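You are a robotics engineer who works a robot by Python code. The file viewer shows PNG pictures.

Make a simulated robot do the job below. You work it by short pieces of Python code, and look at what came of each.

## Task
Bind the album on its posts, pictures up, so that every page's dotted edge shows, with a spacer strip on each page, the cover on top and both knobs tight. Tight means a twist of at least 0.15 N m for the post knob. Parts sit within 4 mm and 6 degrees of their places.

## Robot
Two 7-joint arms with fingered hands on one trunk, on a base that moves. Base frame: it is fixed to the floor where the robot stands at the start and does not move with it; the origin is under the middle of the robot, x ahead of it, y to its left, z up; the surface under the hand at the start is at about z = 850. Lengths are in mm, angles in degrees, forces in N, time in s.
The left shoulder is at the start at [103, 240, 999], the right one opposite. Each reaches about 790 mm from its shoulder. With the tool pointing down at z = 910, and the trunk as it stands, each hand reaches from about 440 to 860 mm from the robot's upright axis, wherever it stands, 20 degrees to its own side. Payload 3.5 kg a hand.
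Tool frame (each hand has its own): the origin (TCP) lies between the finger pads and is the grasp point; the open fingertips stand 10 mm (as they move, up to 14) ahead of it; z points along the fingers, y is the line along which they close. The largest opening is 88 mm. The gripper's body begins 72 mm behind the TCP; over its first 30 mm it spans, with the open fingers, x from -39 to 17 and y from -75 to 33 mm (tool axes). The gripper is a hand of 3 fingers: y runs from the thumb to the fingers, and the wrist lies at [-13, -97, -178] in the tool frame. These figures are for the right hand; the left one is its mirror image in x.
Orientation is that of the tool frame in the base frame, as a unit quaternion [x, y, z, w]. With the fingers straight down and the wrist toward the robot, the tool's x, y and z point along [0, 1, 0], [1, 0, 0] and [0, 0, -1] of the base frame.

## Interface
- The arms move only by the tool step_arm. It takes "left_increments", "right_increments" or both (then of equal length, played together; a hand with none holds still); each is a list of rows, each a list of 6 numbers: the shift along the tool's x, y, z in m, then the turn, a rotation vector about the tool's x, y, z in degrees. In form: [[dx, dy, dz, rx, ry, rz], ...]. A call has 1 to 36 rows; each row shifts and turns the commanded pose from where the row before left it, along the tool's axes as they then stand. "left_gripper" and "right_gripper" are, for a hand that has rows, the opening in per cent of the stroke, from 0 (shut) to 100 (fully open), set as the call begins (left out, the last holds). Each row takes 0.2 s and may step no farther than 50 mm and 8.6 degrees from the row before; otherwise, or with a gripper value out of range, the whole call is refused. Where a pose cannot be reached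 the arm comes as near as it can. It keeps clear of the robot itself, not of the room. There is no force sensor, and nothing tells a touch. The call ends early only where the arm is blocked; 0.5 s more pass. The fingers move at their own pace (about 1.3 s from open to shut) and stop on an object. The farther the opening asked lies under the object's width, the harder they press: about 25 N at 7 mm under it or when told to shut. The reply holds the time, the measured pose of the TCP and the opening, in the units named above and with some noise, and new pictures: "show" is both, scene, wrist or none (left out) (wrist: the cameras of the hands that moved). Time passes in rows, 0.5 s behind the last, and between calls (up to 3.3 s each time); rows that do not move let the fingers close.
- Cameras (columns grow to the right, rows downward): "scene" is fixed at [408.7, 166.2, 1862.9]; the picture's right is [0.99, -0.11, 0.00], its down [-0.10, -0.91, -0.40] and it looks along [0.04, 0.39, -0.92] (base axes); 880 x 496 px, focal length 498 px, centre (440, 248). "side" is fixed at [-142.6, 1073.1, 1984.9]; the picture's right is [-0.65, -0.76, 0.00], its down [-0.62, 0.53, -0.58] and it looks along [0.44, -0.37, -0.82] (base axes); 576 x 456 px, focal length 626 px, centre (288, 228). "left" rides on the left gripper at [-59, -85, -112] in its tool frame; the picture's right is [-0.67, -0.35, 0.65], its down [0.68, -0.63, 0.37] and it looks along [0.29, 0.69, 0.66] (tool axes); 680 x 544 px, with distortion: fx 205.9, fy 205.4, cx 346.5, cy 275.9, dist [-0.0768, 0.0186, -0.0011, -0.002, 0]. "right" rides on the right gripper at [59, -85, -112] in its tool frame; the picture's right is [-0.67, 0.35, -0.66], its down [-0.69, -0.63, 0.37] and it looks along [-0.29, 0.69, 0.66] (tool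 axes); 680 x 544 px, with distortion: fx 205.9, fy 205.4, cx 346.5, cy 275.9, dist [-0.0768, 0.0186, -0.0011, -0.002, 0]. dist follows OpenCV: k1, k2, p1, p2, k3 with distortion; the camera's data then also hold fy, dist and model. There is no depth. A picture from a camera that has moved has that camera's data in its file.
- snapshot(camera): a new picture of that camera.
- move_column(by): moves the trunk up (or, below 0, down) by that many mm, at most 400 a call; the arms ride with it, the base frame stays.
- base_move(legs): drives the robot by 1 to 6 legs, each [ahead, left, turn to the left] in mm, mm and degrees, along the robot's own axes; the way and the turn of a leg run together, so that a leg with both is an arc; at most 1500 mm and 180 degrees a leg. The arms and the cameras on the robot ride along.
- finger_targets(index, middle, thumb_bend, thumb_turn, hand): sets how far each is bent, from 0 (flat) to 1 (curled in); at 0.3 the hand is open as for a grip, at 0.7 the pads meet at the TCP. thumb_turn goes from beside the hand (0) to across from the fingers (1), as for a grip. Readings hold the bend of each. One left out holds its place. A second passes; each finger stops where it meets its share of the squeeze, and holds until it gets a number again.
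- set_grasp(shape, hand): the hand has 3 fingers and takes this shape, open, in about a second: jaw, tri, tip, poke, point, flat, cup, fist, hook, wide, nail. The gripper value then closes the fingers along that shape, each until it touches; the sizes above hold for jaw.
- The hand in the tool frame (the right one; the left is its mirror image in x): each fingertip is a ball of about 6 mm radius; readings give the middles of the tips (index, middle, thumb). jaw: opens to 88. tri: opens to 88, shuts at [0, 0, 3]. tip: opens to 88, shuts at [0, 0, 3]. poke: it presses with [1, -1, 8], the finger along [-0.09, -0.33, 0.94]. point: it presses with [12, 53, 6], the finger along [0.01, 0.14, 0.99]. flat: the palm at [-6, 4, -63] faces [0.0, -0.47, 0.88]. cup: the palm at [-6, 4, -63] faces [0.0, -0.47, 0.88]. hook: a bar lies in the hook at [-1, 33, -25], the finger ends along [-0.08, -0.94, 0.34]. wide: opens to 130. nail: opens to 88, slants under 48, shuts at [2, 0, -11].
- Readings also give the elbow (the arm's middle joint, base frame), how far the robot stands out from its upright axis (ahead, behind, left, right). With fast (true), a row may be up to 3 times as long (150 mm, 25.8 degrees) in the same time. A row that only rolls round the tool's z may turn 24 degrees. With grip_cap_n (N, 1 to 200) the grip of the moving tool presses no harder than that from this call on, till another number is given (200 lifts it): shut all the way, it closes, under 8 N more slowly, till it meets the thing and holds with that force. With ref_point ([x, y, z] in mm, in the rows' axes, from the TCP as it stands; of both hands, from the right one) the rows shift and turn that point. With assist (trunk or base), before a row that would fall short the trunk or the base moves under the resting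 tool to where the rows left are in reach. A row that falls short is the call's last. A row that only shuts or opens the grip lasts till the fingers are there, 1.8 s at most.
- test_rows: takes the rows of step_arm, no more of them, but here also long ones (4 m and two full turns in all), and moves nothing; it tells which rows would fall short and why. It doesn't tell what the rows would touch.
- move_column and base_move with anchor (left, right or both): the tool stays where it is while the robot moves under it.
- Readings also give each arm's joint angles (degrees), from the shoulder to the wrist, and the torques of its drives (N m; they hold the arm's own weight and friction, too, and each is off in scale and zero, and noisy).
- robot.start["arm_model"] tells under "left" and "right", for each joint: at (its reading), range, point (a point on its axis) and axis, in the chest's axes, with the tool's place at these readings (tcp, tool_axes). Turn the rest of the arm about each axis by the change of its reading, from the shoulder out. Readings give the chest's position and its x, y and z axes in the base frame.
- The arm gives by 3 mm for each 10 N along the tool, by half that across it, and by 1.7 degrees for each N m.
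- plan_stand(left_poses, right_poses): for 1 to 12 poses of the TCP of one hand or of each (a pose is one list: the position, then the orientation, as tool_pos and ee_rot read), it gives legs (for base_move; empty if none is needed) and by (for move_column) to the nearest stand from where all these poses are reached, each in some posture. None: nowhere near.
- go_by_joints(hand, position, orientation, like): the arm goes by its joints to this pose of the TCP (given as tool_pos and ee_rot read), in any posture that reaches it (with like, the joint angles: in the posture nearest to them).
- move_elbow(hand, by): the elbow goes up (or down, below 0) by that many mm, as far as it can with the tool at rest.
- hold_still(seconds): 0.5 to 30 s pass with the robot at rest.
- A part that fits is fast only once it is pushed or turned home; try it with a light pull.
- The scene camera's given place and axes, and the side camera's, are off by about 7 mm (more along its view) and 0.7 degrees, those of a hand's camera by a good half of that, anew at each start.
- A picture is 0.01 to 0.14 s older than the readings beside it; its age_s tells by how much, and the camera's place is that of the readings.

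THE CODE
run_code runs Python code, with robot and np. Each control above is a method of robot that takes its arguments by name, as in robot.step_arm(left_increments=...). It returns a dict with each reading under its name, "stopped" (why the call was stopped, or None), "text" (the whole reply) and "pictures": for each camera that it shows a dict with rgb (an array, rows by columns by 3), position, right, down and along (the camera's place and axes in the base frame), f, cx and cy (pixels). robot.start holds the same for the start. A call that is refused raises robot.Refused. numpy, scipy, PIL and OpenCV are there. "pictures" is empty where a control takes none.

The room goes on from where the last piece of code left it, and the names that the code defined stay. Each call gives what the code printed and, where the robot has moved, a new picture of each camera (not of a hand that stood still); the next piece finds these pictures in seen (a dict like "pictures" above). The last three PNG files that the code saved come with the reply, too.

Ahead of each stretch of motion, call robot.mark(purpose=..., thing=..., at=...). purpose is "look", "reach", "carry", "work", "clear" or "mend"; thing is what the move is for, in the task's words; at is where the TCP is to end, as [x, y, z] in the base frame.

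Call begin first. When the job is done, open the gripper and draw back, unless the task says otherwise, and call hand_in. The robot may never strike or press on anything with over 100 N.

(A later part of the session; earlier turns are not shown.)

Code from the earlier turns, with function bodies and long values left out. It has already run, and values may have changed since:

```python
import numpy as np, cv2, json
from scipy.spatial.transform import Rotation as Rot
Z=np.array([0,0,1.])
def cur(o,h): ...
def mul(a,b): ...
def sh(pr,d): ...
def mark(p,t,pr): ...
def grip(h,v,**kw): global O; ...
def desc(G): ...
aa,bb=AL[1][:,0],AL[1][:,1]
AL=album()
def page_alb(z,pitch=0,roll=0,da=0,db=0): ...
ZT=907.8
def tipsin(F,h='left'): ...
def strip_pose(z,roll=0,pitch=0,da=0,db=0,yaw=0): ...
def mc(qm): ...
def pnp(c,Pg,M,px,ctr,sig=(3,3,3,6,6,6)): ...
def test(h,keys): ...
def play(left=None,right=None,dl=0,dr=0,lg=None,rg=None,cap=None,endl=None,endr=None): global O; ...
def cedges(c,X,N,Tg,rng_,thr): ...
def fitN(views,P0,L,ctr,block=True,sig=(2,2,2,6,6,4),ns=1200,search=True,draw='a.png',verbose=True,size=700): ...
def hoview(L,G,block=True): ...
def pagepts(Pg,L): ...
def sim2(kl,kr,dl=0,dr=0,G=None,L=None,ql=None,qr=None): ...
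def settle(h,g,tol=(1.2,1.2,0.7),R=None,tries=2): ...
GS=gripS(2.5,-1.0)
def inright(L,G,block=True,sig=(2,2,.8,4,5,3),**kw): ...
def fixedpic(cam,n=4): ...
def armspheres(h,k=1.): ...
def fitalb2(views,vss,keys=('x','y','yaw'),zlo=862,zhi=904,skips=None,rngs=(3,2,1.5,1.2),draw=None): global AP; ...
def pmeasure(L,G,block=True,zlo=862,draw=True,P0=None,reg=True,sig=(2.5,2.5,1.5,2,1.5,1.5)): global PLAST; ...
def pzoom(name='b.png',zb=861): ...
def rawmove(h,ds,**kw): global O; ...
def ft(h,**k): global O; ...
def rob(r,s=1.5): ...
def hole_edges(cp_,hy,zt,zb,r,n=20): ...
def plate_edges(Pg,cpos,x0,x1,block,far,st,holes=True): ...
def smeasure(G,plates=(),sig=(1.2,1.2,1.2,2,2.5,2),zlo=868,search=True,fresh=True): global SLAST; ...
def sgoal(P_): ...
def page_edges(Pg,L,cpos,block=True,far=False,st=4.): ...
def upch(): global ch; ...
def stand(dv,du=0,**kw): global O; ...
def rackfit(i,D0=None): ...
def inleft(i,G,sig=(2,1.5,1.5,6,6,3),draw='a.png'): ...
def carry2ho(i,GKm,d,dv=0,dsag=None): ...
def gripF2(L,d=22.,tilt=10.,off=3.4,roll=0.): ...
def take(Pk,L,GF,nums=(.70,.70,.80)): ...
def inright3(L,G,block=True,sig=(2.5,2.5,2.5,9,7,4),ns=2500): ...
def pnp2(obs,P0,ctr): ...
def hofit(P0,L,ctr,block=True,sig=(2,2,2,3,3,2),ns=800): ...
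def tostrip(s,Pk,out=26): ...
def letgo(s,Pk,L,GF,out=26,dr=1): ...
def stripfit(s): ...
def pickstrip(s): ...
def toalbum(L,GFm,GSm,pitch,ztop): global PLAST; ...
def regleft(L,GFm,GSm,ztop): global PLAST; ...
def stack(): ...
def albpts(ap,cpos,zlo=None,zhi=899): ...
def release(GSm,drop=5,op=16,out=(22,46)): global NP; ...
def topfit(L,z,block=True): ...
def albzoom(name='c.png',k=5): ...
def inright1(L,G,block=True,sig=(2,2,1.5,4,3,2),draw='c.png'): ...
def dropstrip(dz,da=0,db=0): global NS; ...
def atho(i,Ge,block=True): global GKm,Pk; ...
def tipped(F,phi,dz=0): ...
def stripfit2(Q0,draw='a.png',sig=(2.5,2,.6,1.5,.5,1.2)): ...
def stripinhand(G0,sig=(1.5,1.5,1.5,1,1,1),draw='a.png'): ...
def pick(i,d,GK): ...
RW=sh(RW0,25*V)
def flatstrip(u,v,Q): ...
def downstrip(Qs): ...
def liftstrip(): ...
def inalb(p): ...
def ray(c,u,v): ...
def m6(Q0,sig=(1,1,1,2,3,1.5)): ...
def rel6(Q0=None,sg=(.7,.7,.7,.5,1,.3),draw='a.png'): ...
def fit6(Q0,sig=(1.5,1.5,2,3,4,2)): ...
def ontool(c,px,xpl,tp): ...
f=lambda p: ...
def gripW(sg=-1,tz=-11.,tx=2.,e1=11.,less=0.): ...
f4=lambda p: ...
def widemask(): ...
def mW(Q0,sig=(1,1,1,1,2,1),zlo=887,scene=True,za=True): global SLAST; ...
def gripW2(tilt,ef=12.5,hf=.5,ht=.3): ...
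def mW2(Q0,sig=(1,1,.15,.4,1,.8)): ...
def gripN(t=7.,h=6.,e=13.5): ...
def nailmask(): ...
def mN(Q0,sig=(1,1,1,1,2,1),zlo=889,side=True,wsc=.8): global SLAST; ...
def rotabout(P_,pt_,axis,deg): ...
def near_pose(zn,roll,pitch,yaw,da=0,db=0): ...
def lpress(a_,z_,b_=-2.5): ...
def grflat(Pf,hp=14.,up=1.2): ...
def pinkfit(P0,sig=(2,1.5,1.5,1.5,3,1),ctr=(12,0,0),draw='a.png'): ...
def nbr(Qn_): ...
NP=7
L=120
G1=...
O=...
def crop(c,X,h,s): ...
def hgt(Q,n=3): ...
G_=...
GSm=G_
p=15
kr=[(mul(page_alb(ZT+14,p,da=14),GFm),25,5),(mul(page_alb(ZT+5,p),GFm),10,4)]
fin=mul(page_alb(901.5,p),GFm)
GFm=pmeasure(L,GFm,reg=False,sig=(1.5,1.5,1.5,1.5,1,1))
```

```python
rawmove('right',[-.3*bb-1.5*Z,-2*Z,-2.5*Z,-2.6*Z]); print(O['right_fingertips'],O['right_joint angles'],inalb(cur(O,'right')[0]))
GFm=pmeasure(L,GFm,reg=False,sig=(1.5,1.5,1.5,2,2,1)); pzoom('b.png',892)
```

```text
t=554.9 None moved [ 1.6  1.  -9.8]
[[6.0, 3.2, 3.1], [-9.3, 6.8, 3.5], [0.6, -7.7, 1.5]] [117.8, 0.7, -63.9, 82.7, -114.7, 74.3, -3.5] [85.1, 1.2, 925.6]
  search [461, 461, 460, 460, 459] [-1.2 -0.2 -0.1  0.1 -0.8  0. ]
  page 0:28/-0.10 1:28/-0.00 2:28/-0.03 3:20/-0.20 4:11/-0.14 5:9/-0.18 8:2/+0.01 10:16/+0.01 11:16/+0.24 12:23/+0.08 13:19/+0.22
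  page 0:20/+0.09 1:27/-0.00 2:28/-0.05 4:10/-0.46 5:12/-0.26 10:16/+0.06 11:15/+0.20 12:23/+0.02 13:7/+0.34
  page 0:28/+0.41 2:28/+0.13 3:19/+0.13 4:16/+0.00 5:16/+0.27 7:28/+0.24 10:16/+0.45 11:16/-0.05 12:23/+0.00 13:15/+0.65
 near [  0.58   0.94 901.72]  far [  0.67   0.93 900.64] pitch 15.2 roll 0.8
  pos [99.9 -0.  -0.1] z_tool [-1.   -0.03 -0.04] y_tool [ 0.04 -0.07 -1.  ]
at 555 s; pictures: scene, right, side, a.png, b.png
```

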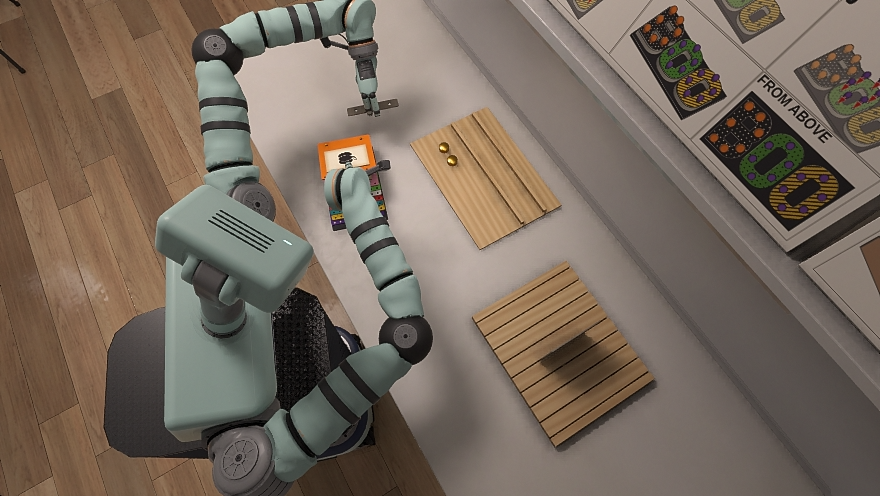

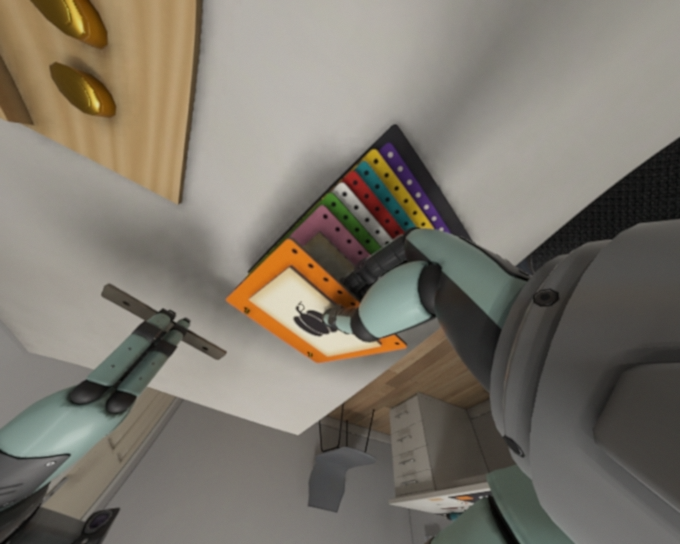

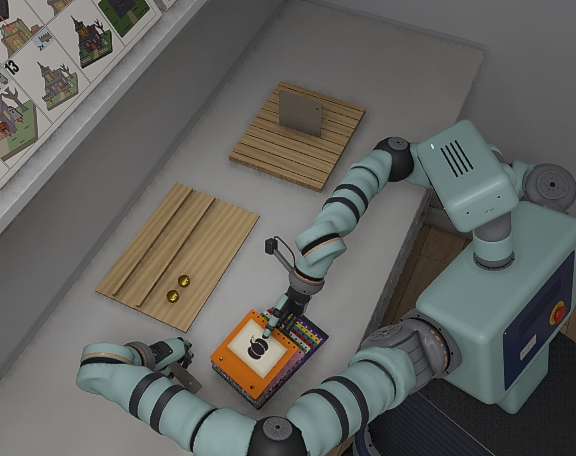

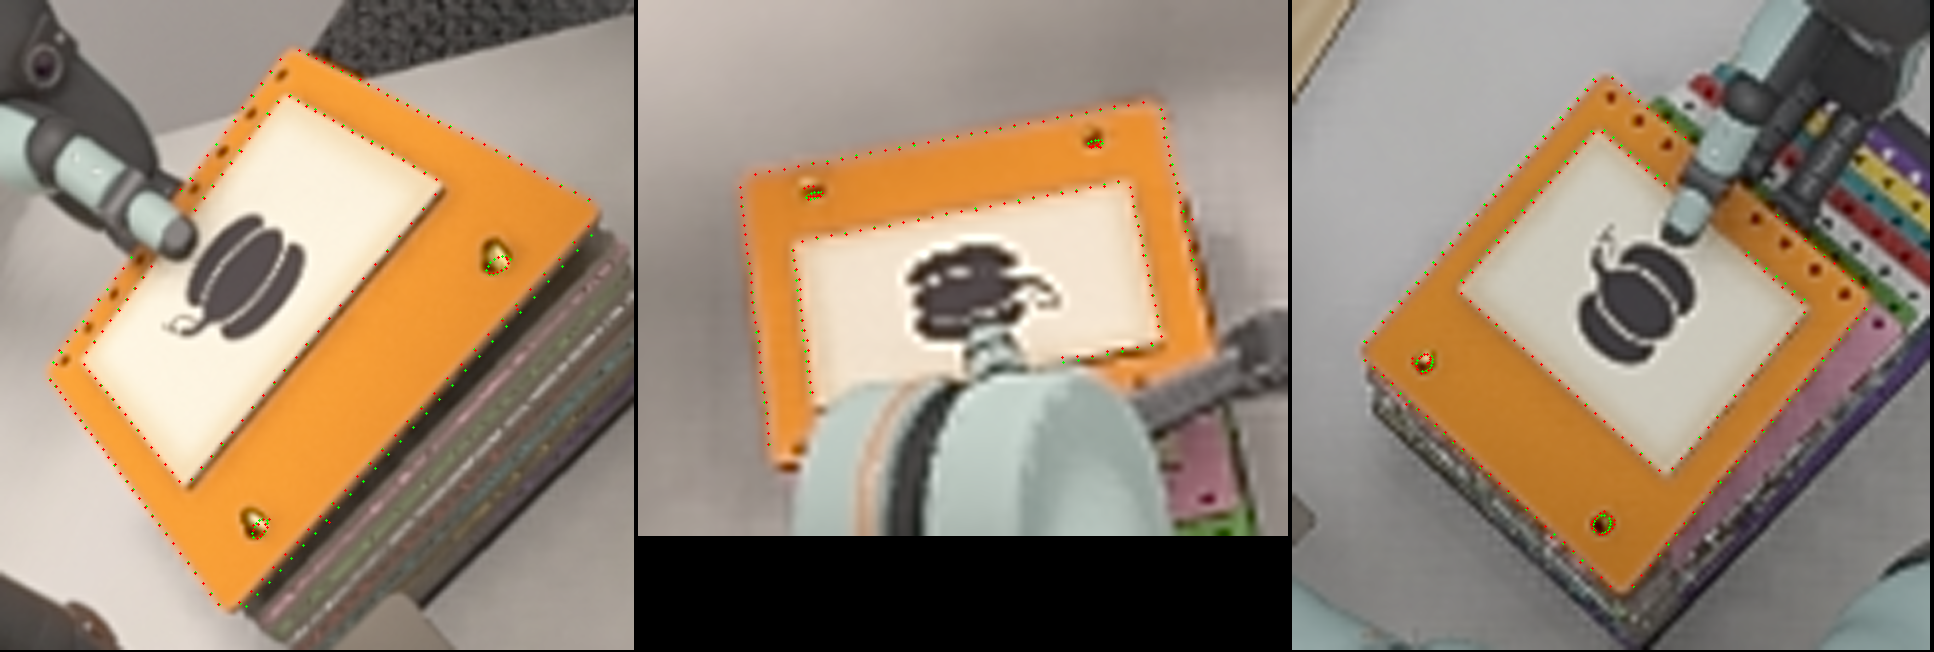

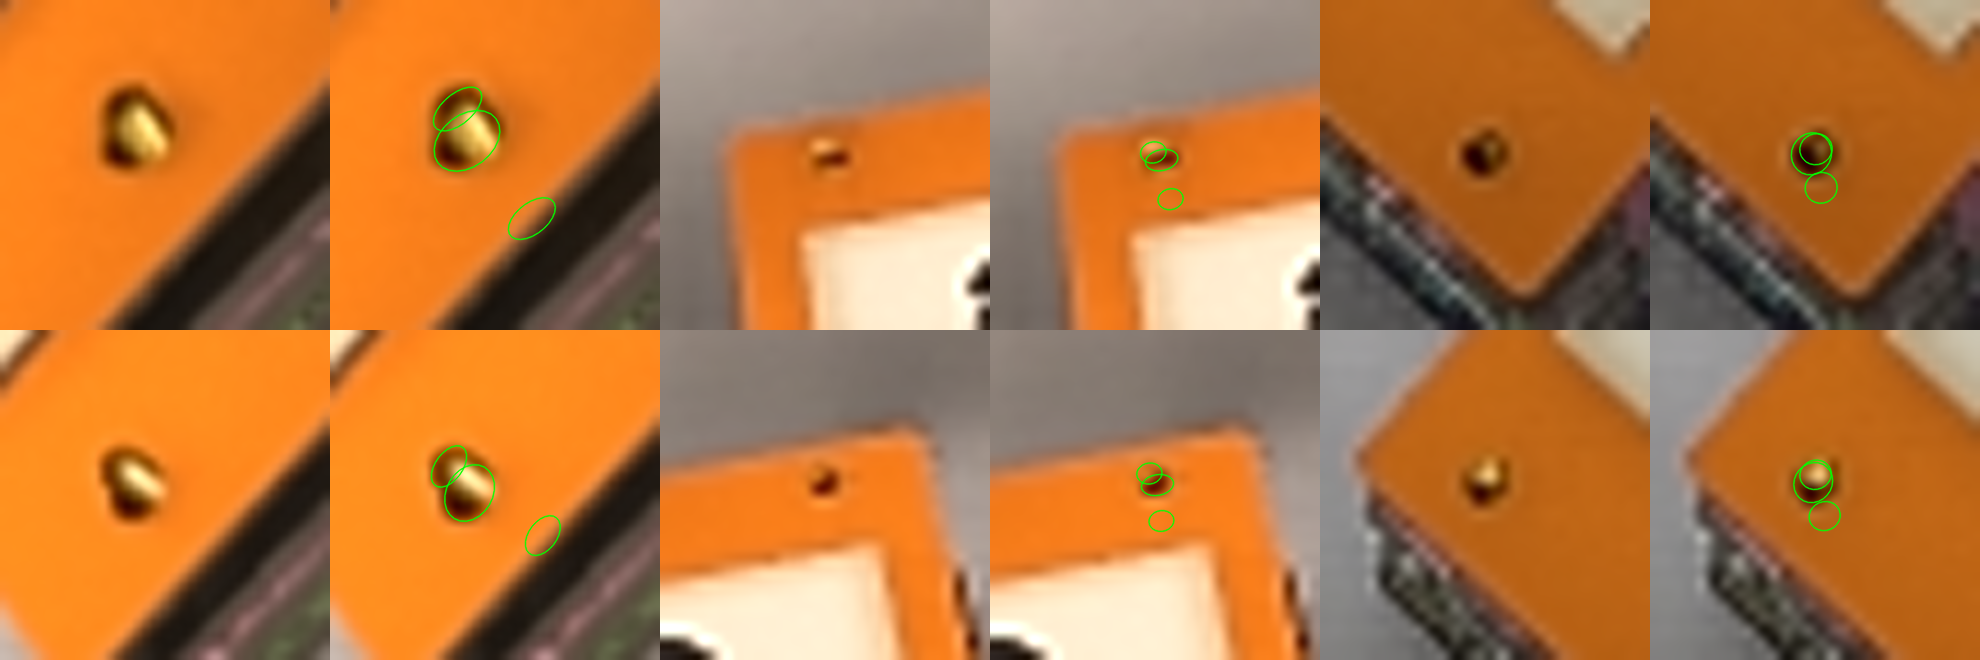

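```python
mark('clear','page',RW); grip('right',16)
P0=page_alb(895,14)
_=pmeasure(L,GFm,reg=False,P0=P0,sig=(1,1,3,1.5,3,.7)); pzoom('b.png',892); print(tipsin(PLAST['P'],'right'))
```

```text
t=556.1 None [571.73 580.35 925.7 ] open 12.2 [[4.8, 12.0, 3.6], [-9.6, 13.0, 2.9], [0.2, -13.4, 2.5]] [0.63, 0.63, 0.64, 1.0]
  search [497, 497, 496, 496, 496] [ 1.2  0.5 -1.  -0.2 -1.7  0.3]
  page 0:28/-0.08 1:28/+0.04 2:28/-0.06 3:20/-0.18 4:12/-0.15 5:10/+0.07 8:21/+0.23 10:16/+0.06 11:16/+0.28 12:23/-0.08 13:22/+0.34
  page 0:19/+0.08 1:25/-0.02 2:27/-0.02 4:10/-0.37 5:12/-0.28 10:14/+0.08 11:13/+0.19 12:23/+0.04 13:5/+0.14
  page 0:28/+0.43 2:28/-0.11 3:18/+0.02 4:16/+0.17 5:15/+0.16 7:28/+0.21 10:16/+0.47 11:16/-0.05 12:23/-0.05 13:14/+0.71
 near [  1.31   0.75 894.62]  far [  1.47   0.75 894.45] pitch 16.1 roll 0.1
  pos [101.1   0.5   5.2] z_tool [-1.   -0.03 -0.02] y_tool [ 0.03 -0.08 -1.  ]
[[97.7, 4.2, -7.2], [98.8, -10.2, -7.0], [98.2, 1.7, 18.5]]
at 556 s; pictures: scene, right, side, a.png, b.png
```

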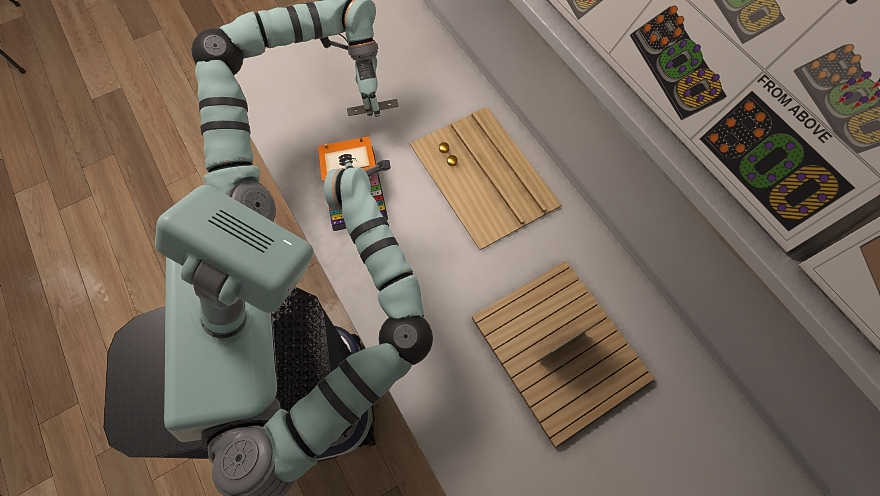

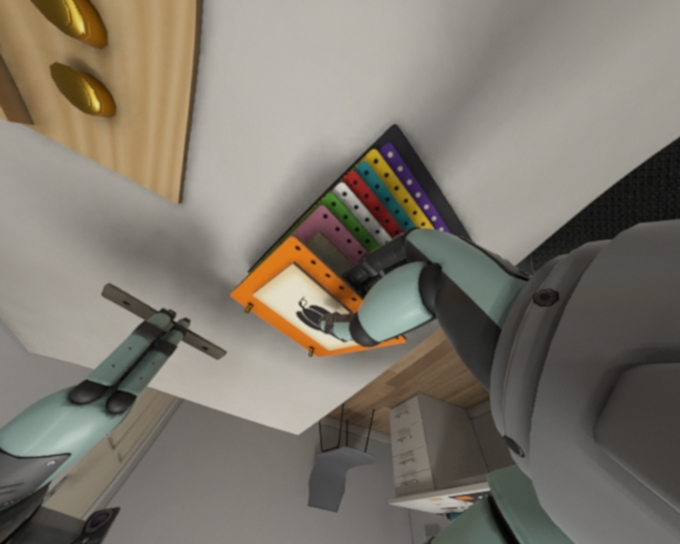

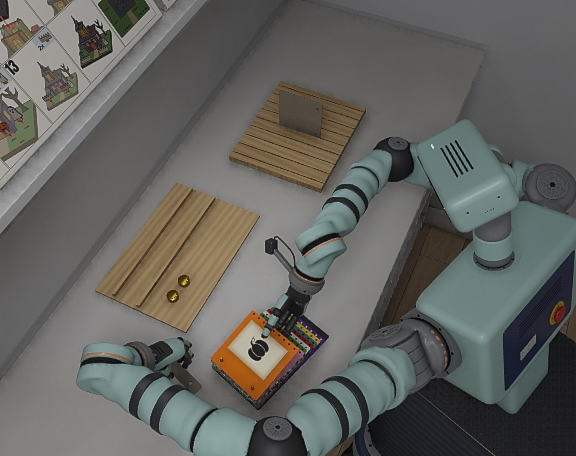

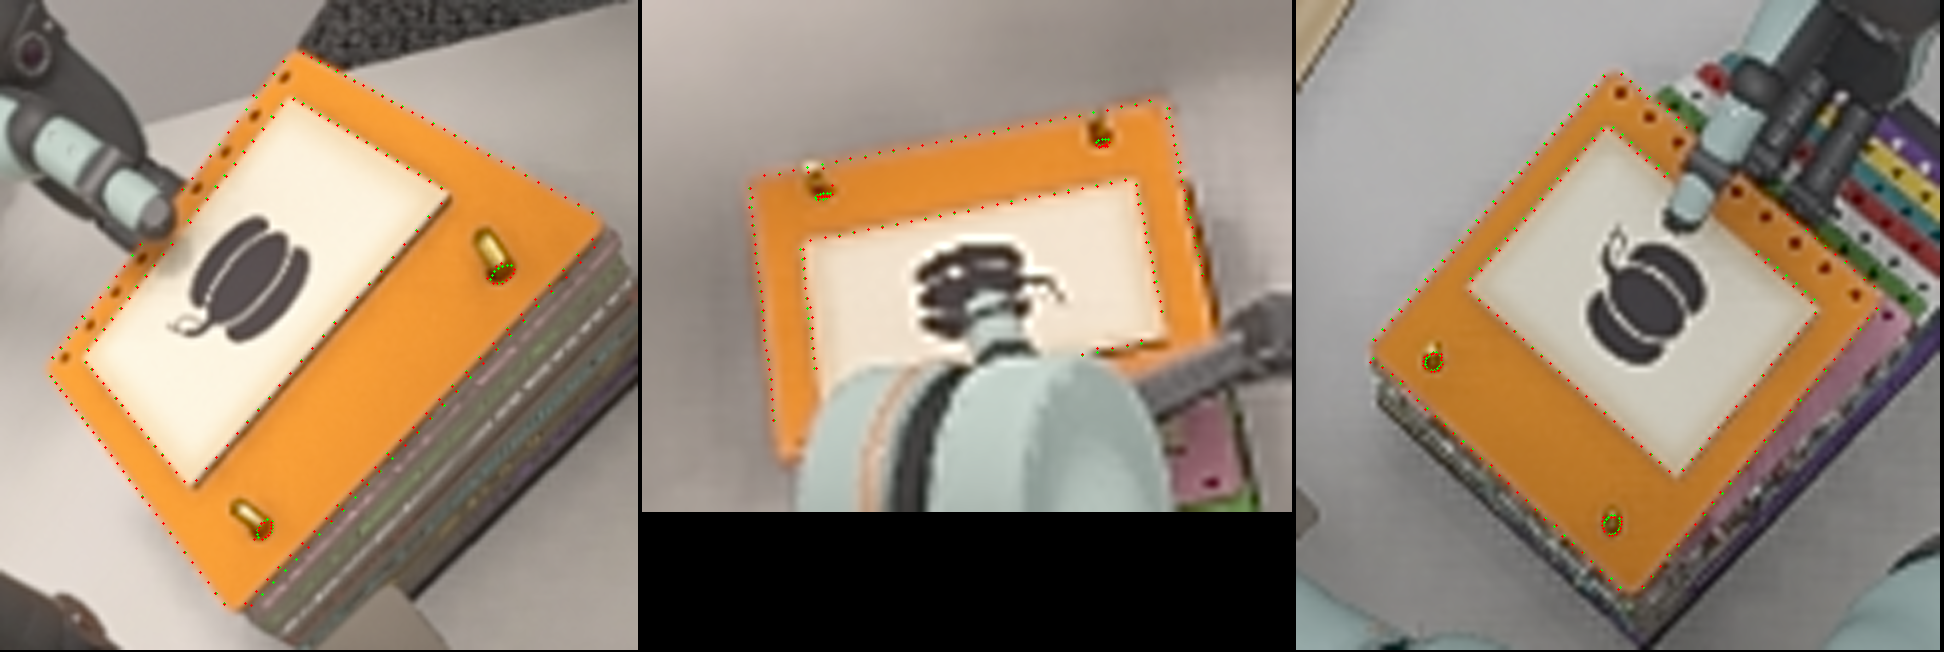

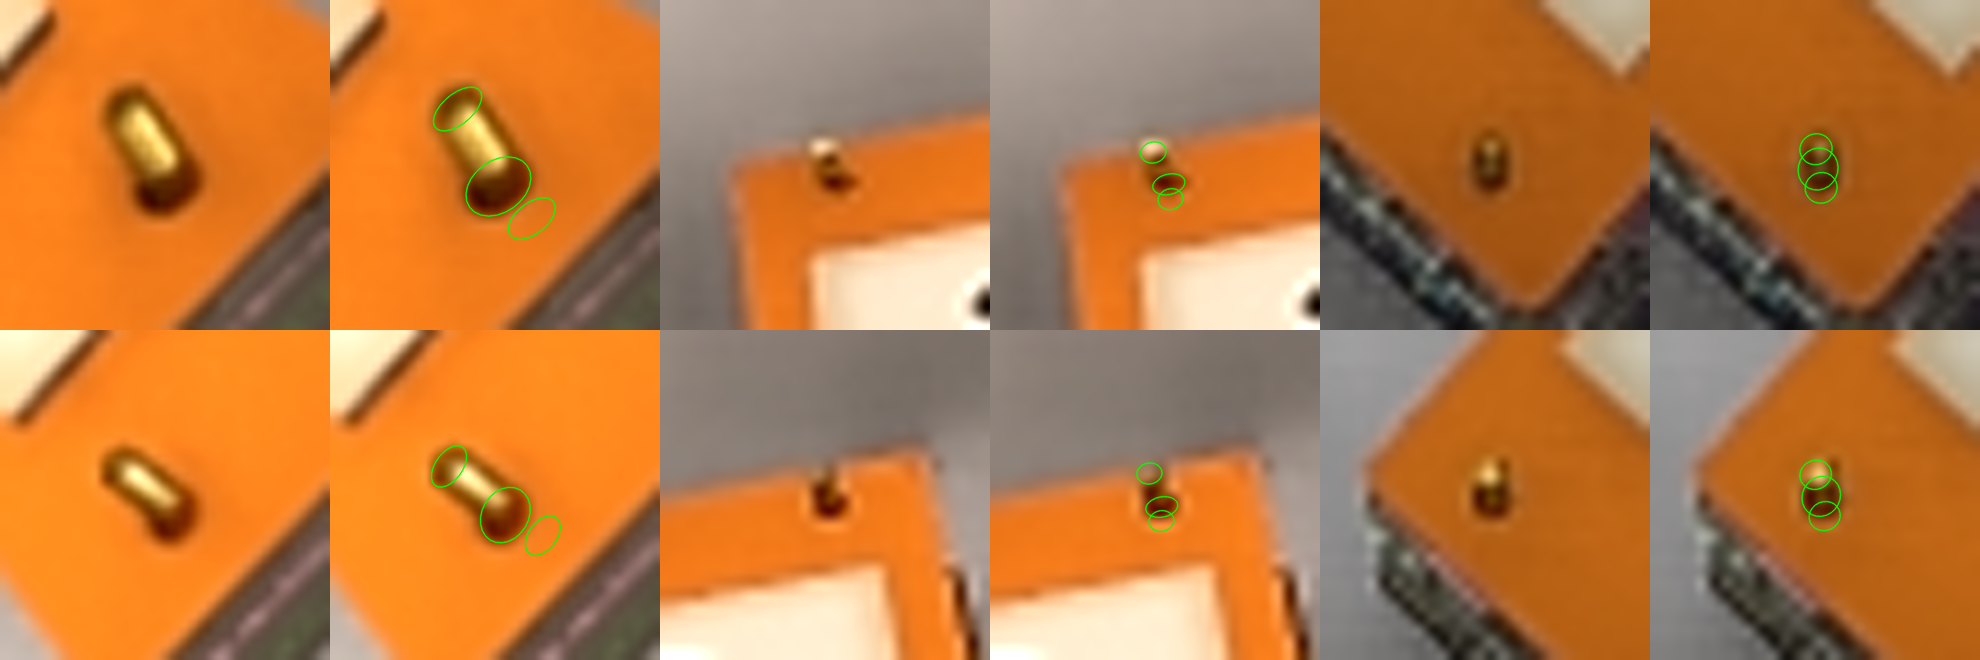

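```python
a=cur(O,'right')
kr=[(sh(a,20*aa-2.5*Z),9,5),(sh(a,42*aa-2.5*Z),9,5),(sh(a,90*aa+40*Z),30,6),RW]
if test('right',kr):
    play(right=kr); NP+=1
    P0=page_alb(892,0)
    _=pmeasure(L,GFm,reg=False,P0=P0,sig=(1,1,2,1.5,2,.7)); pzoom('b.png',892)
```

```text
right every row is in reach
t=559.8 right rows 16/16 err [-3.8  2.1  0.7] [-0.4 -0.3 -0.1] open 12.4 q [76, 70, -25, 124, -76, 75, -81]
  search [525, 525, 525, 525, 525] [ 0.1  0.2 -0.7  0.6  0.2 -0.1]
  page 0:28/-0.01 1:28/+0.06 2:28/+0.03 3:28/+0.04 4:6/-0.25 5:6/-0.36 8:22/-0.09 10:16/+0.07 11:16/+0.29 12:23/-0.04 13:23/+0.20
  page 1:28/+0.03 2:28/+0.24 4:14/+0.16 5:15/-0.09 6:28/+0.03 9:28/+0.57 10:16/+0.12 11:16/+0.25 12:23/+0.24 13:23/+0.24
  page 0:28/+0.41 3:27/-0.18 4:15/+0.00 5:12/-0.19 7:28/+0.35 8:28/+0.58 10:16/+0.42 11:16/-0.02 12:23/+0.27 13:23/+0.43
 near [ -0.71   0.36 891.38]  far [ -0.82   0.36 891.43] pitch 0.2 roll -0.0
  pos [486.4  63.3 135.9] z_tool [-0.91 -0.42 -0.  ] y_tool [-0.19  0.43 -0.88]
at 560 s; pictures: scene, right, side, a.png, b.png
```

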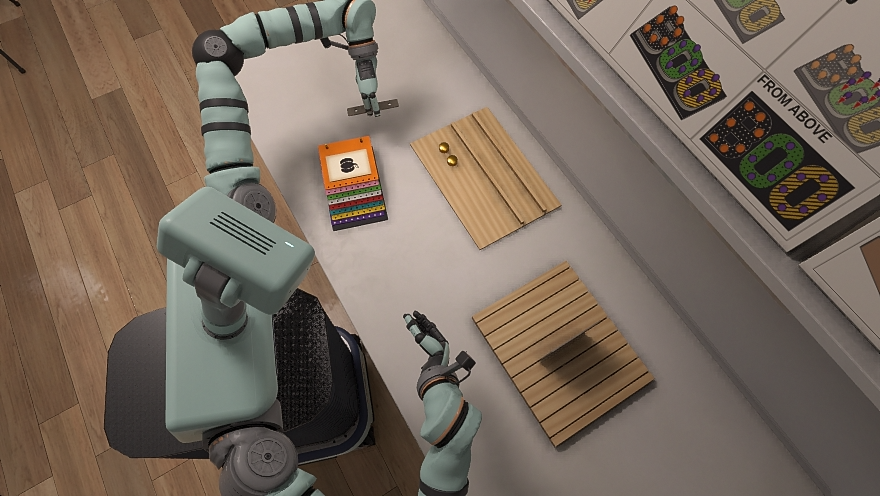

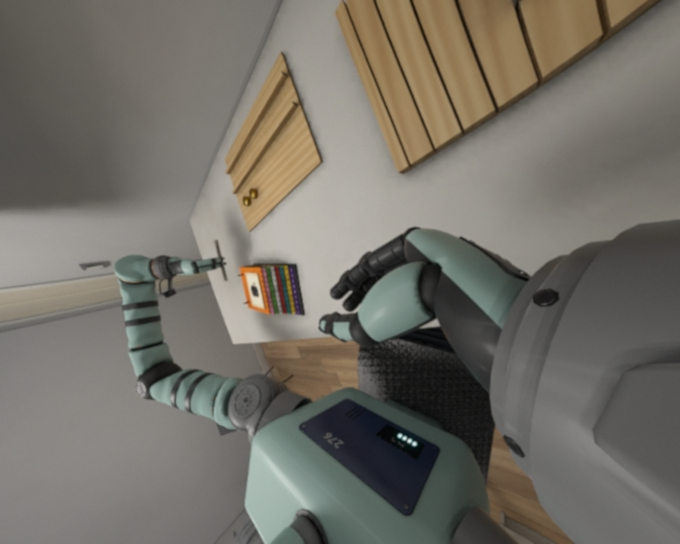

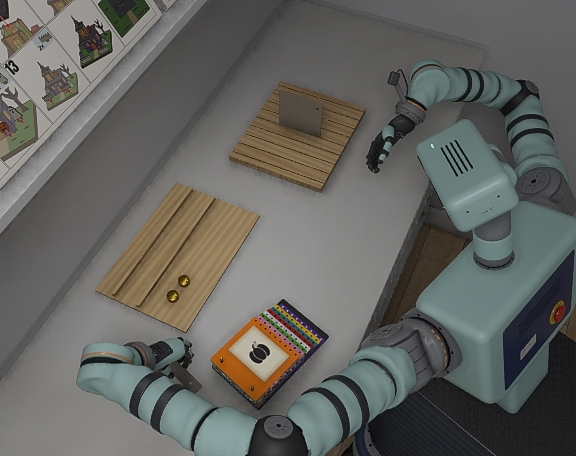

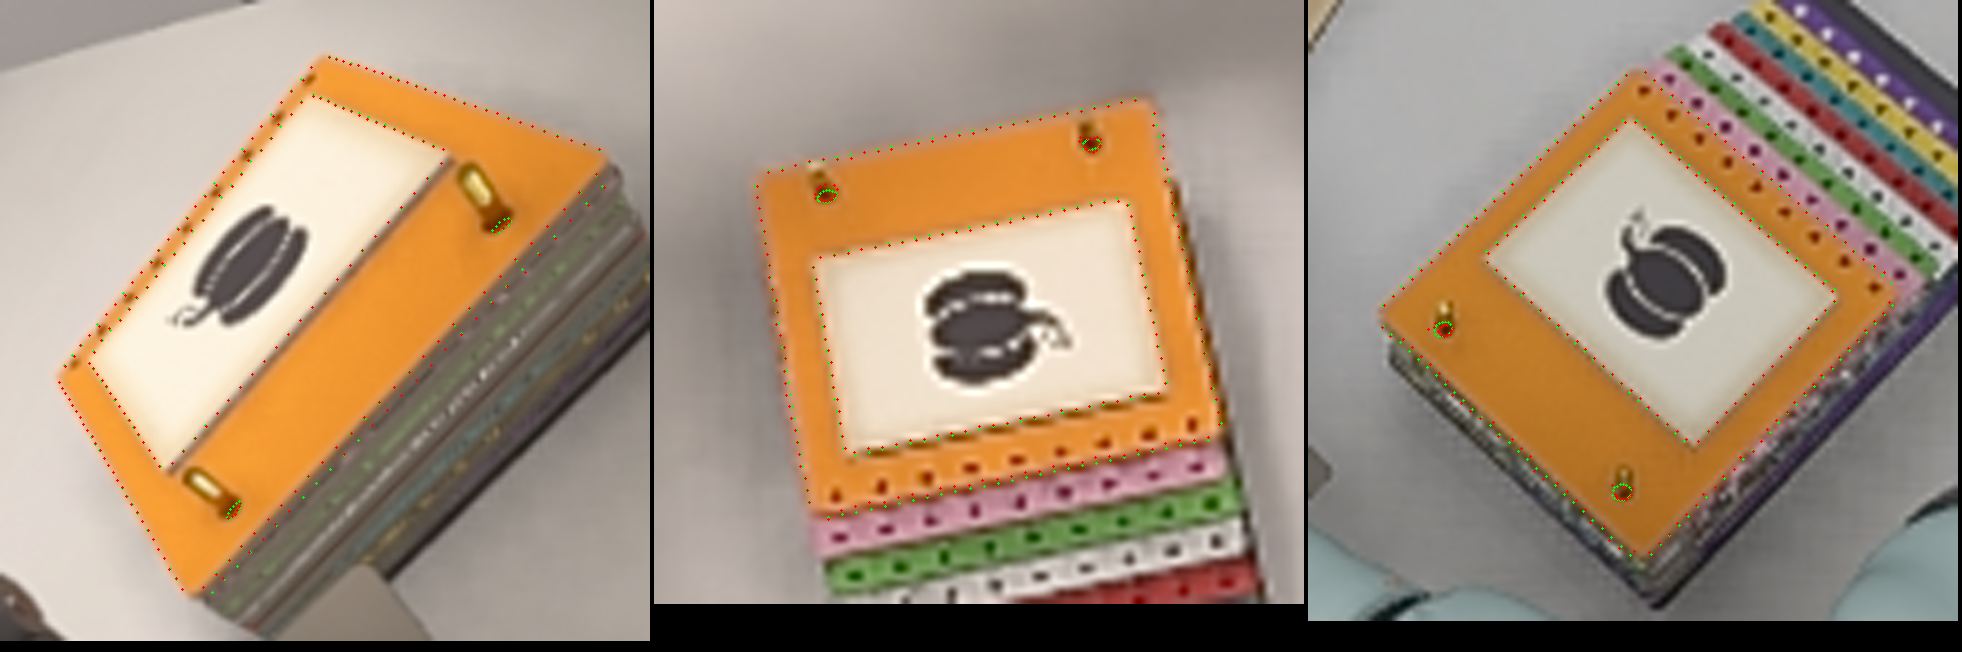

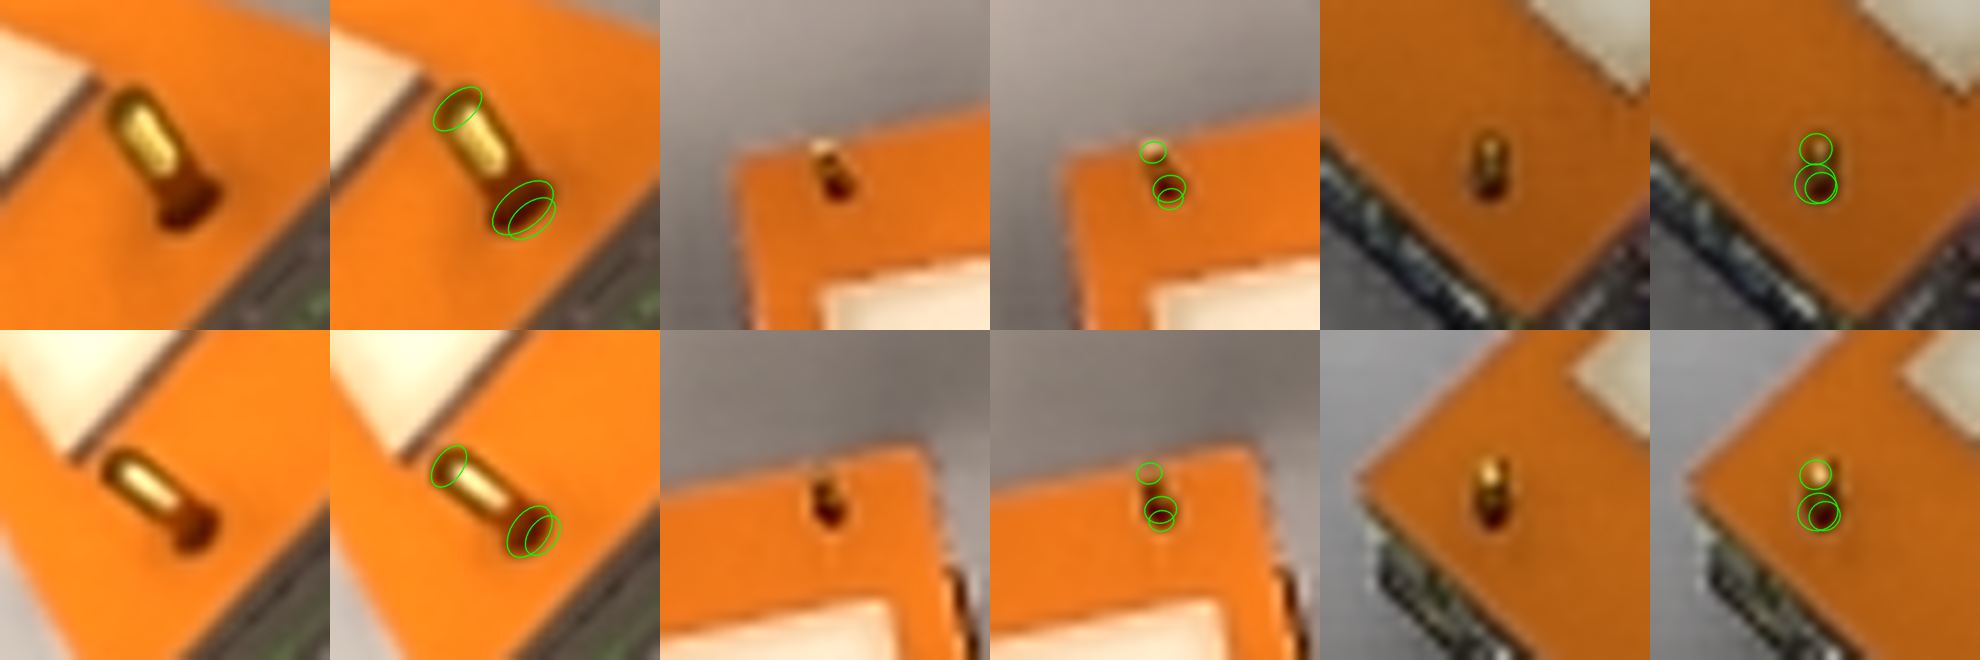

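```python
kl=[(mul(strip_pose(ZT+15,da=-30,db=22),GSm),30,6),(mul(strip_pose(ZT+5.5),GSm),18,5)]
mark('carry','spacer strip',mul(strip_pose(900),GSm))
if test('left',kl+[mul(strip_pose(900),GSm)]):
    play(left=kl); print(O['left_fingertips'])
    GSm=smeasure(GSm,zlo=897)
```

```text
left every row is in reach
t=561.4 left rows 6/6 err [-0.8 -1.3 -1.3] [ 0.5 -0.1  0.2] open 18.7 q [62, 140, -63, 115, -41, 89, 46]
[[-4.7, 14.0, 3.5], [8.6, 15.2, 2.7], [0.3, -16.0, 2.5]]
  alb 1:64/-0.00 3:18/-0.01 cam [-0.24  1.17  0.07 -0.04  0.01  0.02]
  alb 1:6/-0.13 2:64/-0.00 3:20/-0.13 cam [-0.02 -0.03 -0.    0.   -0.    0.  ]
  alb 1:47/-0.01 2:1/+0.31 3:20/+0.09 cam [ 0.02 -0.03  0.    0.    0.   -0.  ]
  album shift [0.17 0.2 ] yaw -0.08
  search [170, 170, 170, 170, 169] [-0.2  0.5  0.6  1.9 -1.6 -1.7]
  page 1:9/-0.31 2:17/+0.07 3:28/+0.02 5:14/-0.02 7:9/+0.13 8:18/-0.01
  page 1:9/+0.25 2:29/+0.38 4:14/-0.04 5:14/-0.09 6:9/-0.12 9:31/+0.47
 near [ -0.28   0.51 911.13]  far [  0.96   0.46 913.75] pitch 0.6 roll -1.9
  pos [12.9 -3.8 -0.1] z_tool [ 0.02  0.   -1.  ] y_tool [1.   0.04 0.02]
at 561 s; pictures: scene, left, side, a.png, b.png
```

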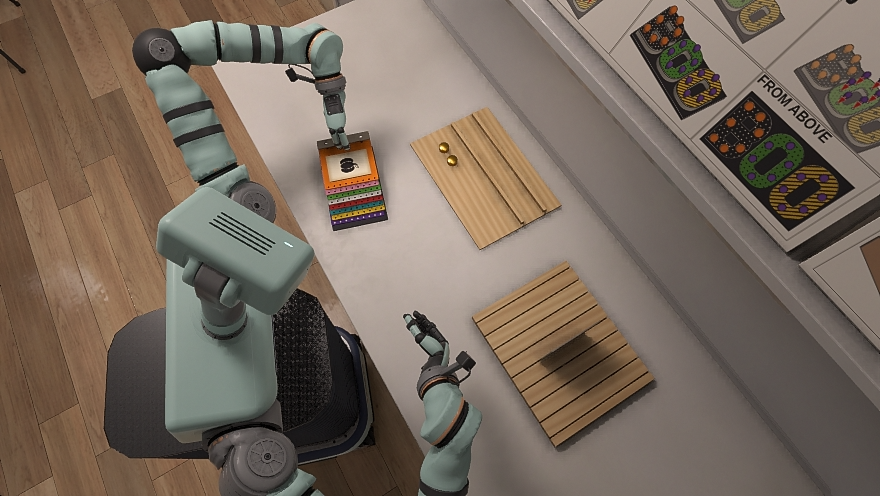

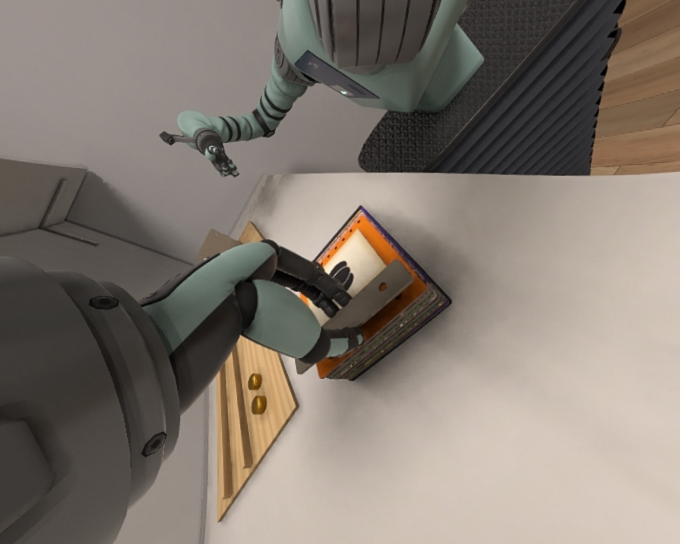

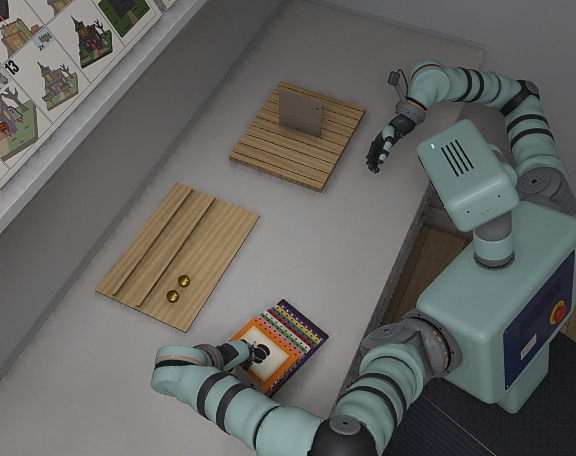

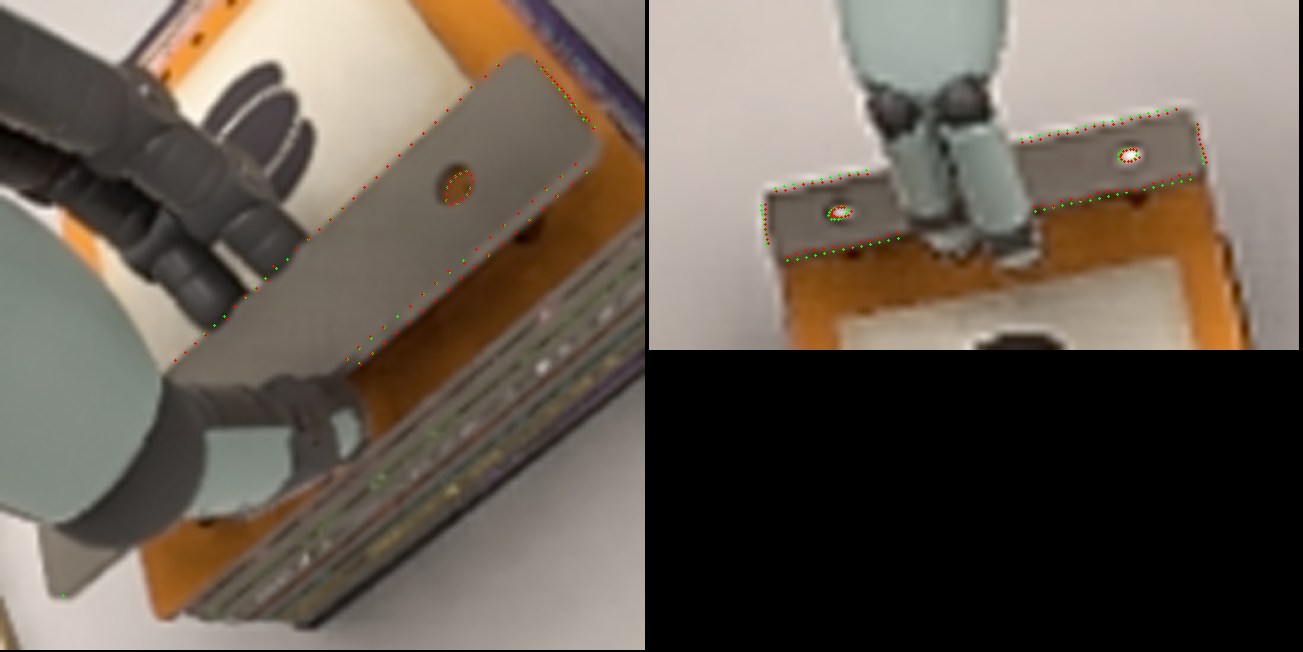

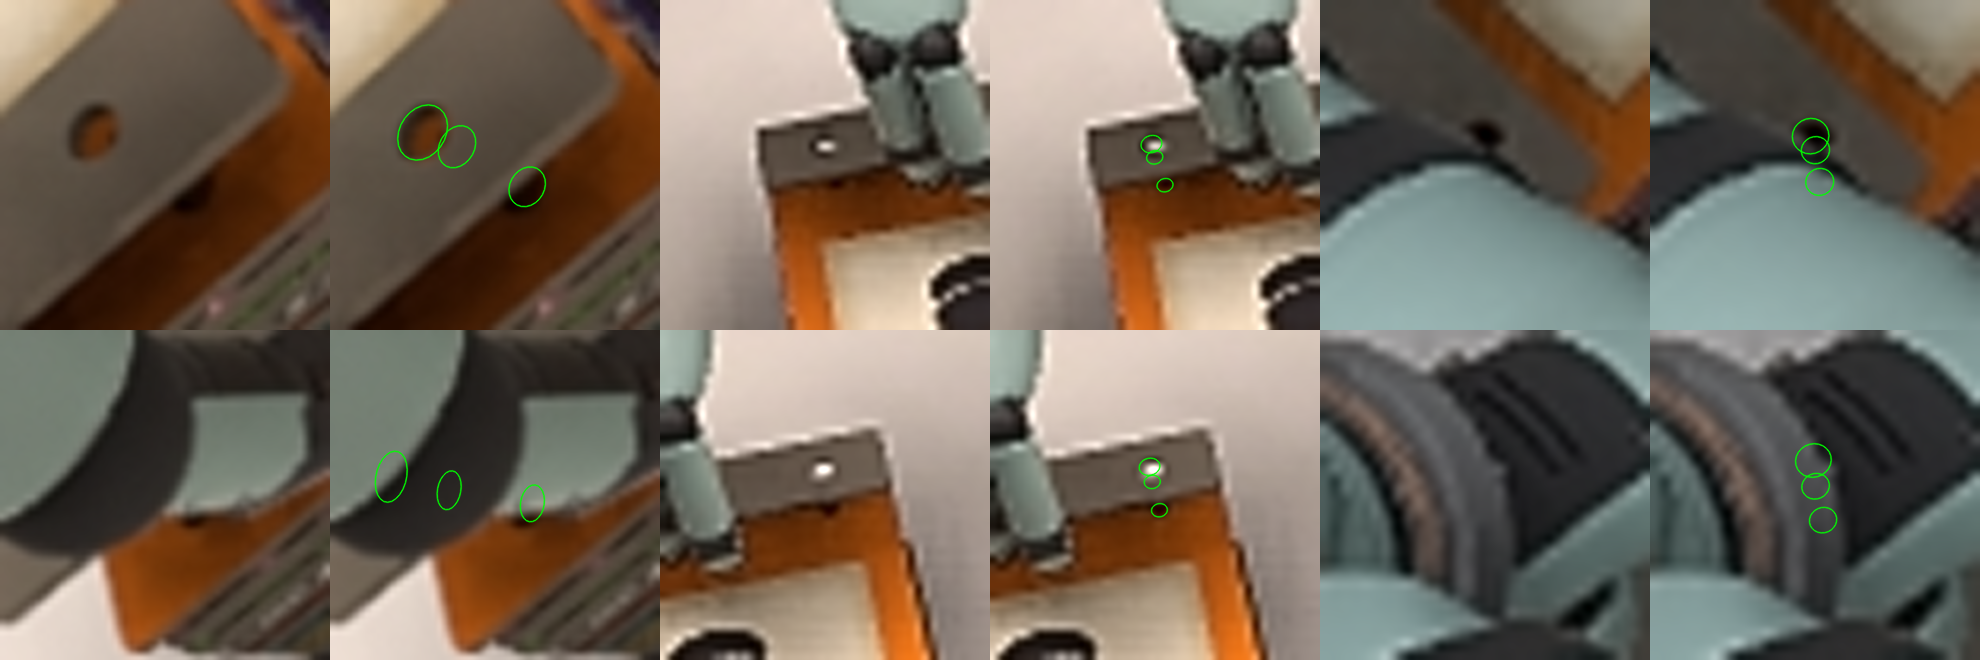

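```python
g=sgoal(strip_pose(ZT+2.3)); c_=cur(O,'left'); dp=c_[1].T@(g[0]-c_[0]); dr=np.degrees(Rot.from_matrix(c_[1].T@g[1]).as_rotvec()); print(dp,dr,(g[0]-c_[0])@AL[1])
O=robot.step_arm(left_increments=[[float(x) for x in np.r_[dp/2000,dr/2]]]*2); print(O['t'],O['left_fingertips'])
GSm=smeasure(GSm,zlo=897)
```

```text
[-0.45 -0.34  2.2 ] [ 0.72 -1.83 -0.94] [-0.25 -0.38 -2.22]
562.9 [[-4.7, 14.0, 3.5], [8.6, 15.2, 2.7], [0.3, -16.0, 2.5]]
  alb 1:64/+0.00 3:18/-0.01 cam [-0.07  1.11  0.07 -0.02  0.03  0.05]
  alb 1:6/-0.15 2:64/-0.00 3:20/-0.12 cam [-0.02 -0.03 -0.    0.   -0.   -0.  ]
  alb 1:47/-0.01 2:1/+0.32 3:20/+0.10 cam [ 0.02 -0.03  0.    0.    0.   -0.  ]
  album shift [ 0.01 -0.05] yaw 0.03
  search [171, 170, 170, 169, 168] [ 1.3  0.2  0.2  0.2 -1.2  0.3]
  page 1:9/-0.23 2:19/+0.10 3:29/+0.02 5:13/-0.02 7:9/+0.19 8:19/-0.01
  page 1:9/+0.28 2:30/+0.42 4:14/+0.19 5:16/-0.28 6:9/+0.01 9:31/+0.41
 near [ -0.28   1.31 909.62]  far [ -0.49   1.31 909.92] pitch 0.4 roll -0.2
  pos [11.2 -3.6 -0.8] z_tool [ 0.03  0.01 -1.  ] y_tool [1.   0.04 0.03]
at 563 s; pictures: scene, side, a.png, b.png
```

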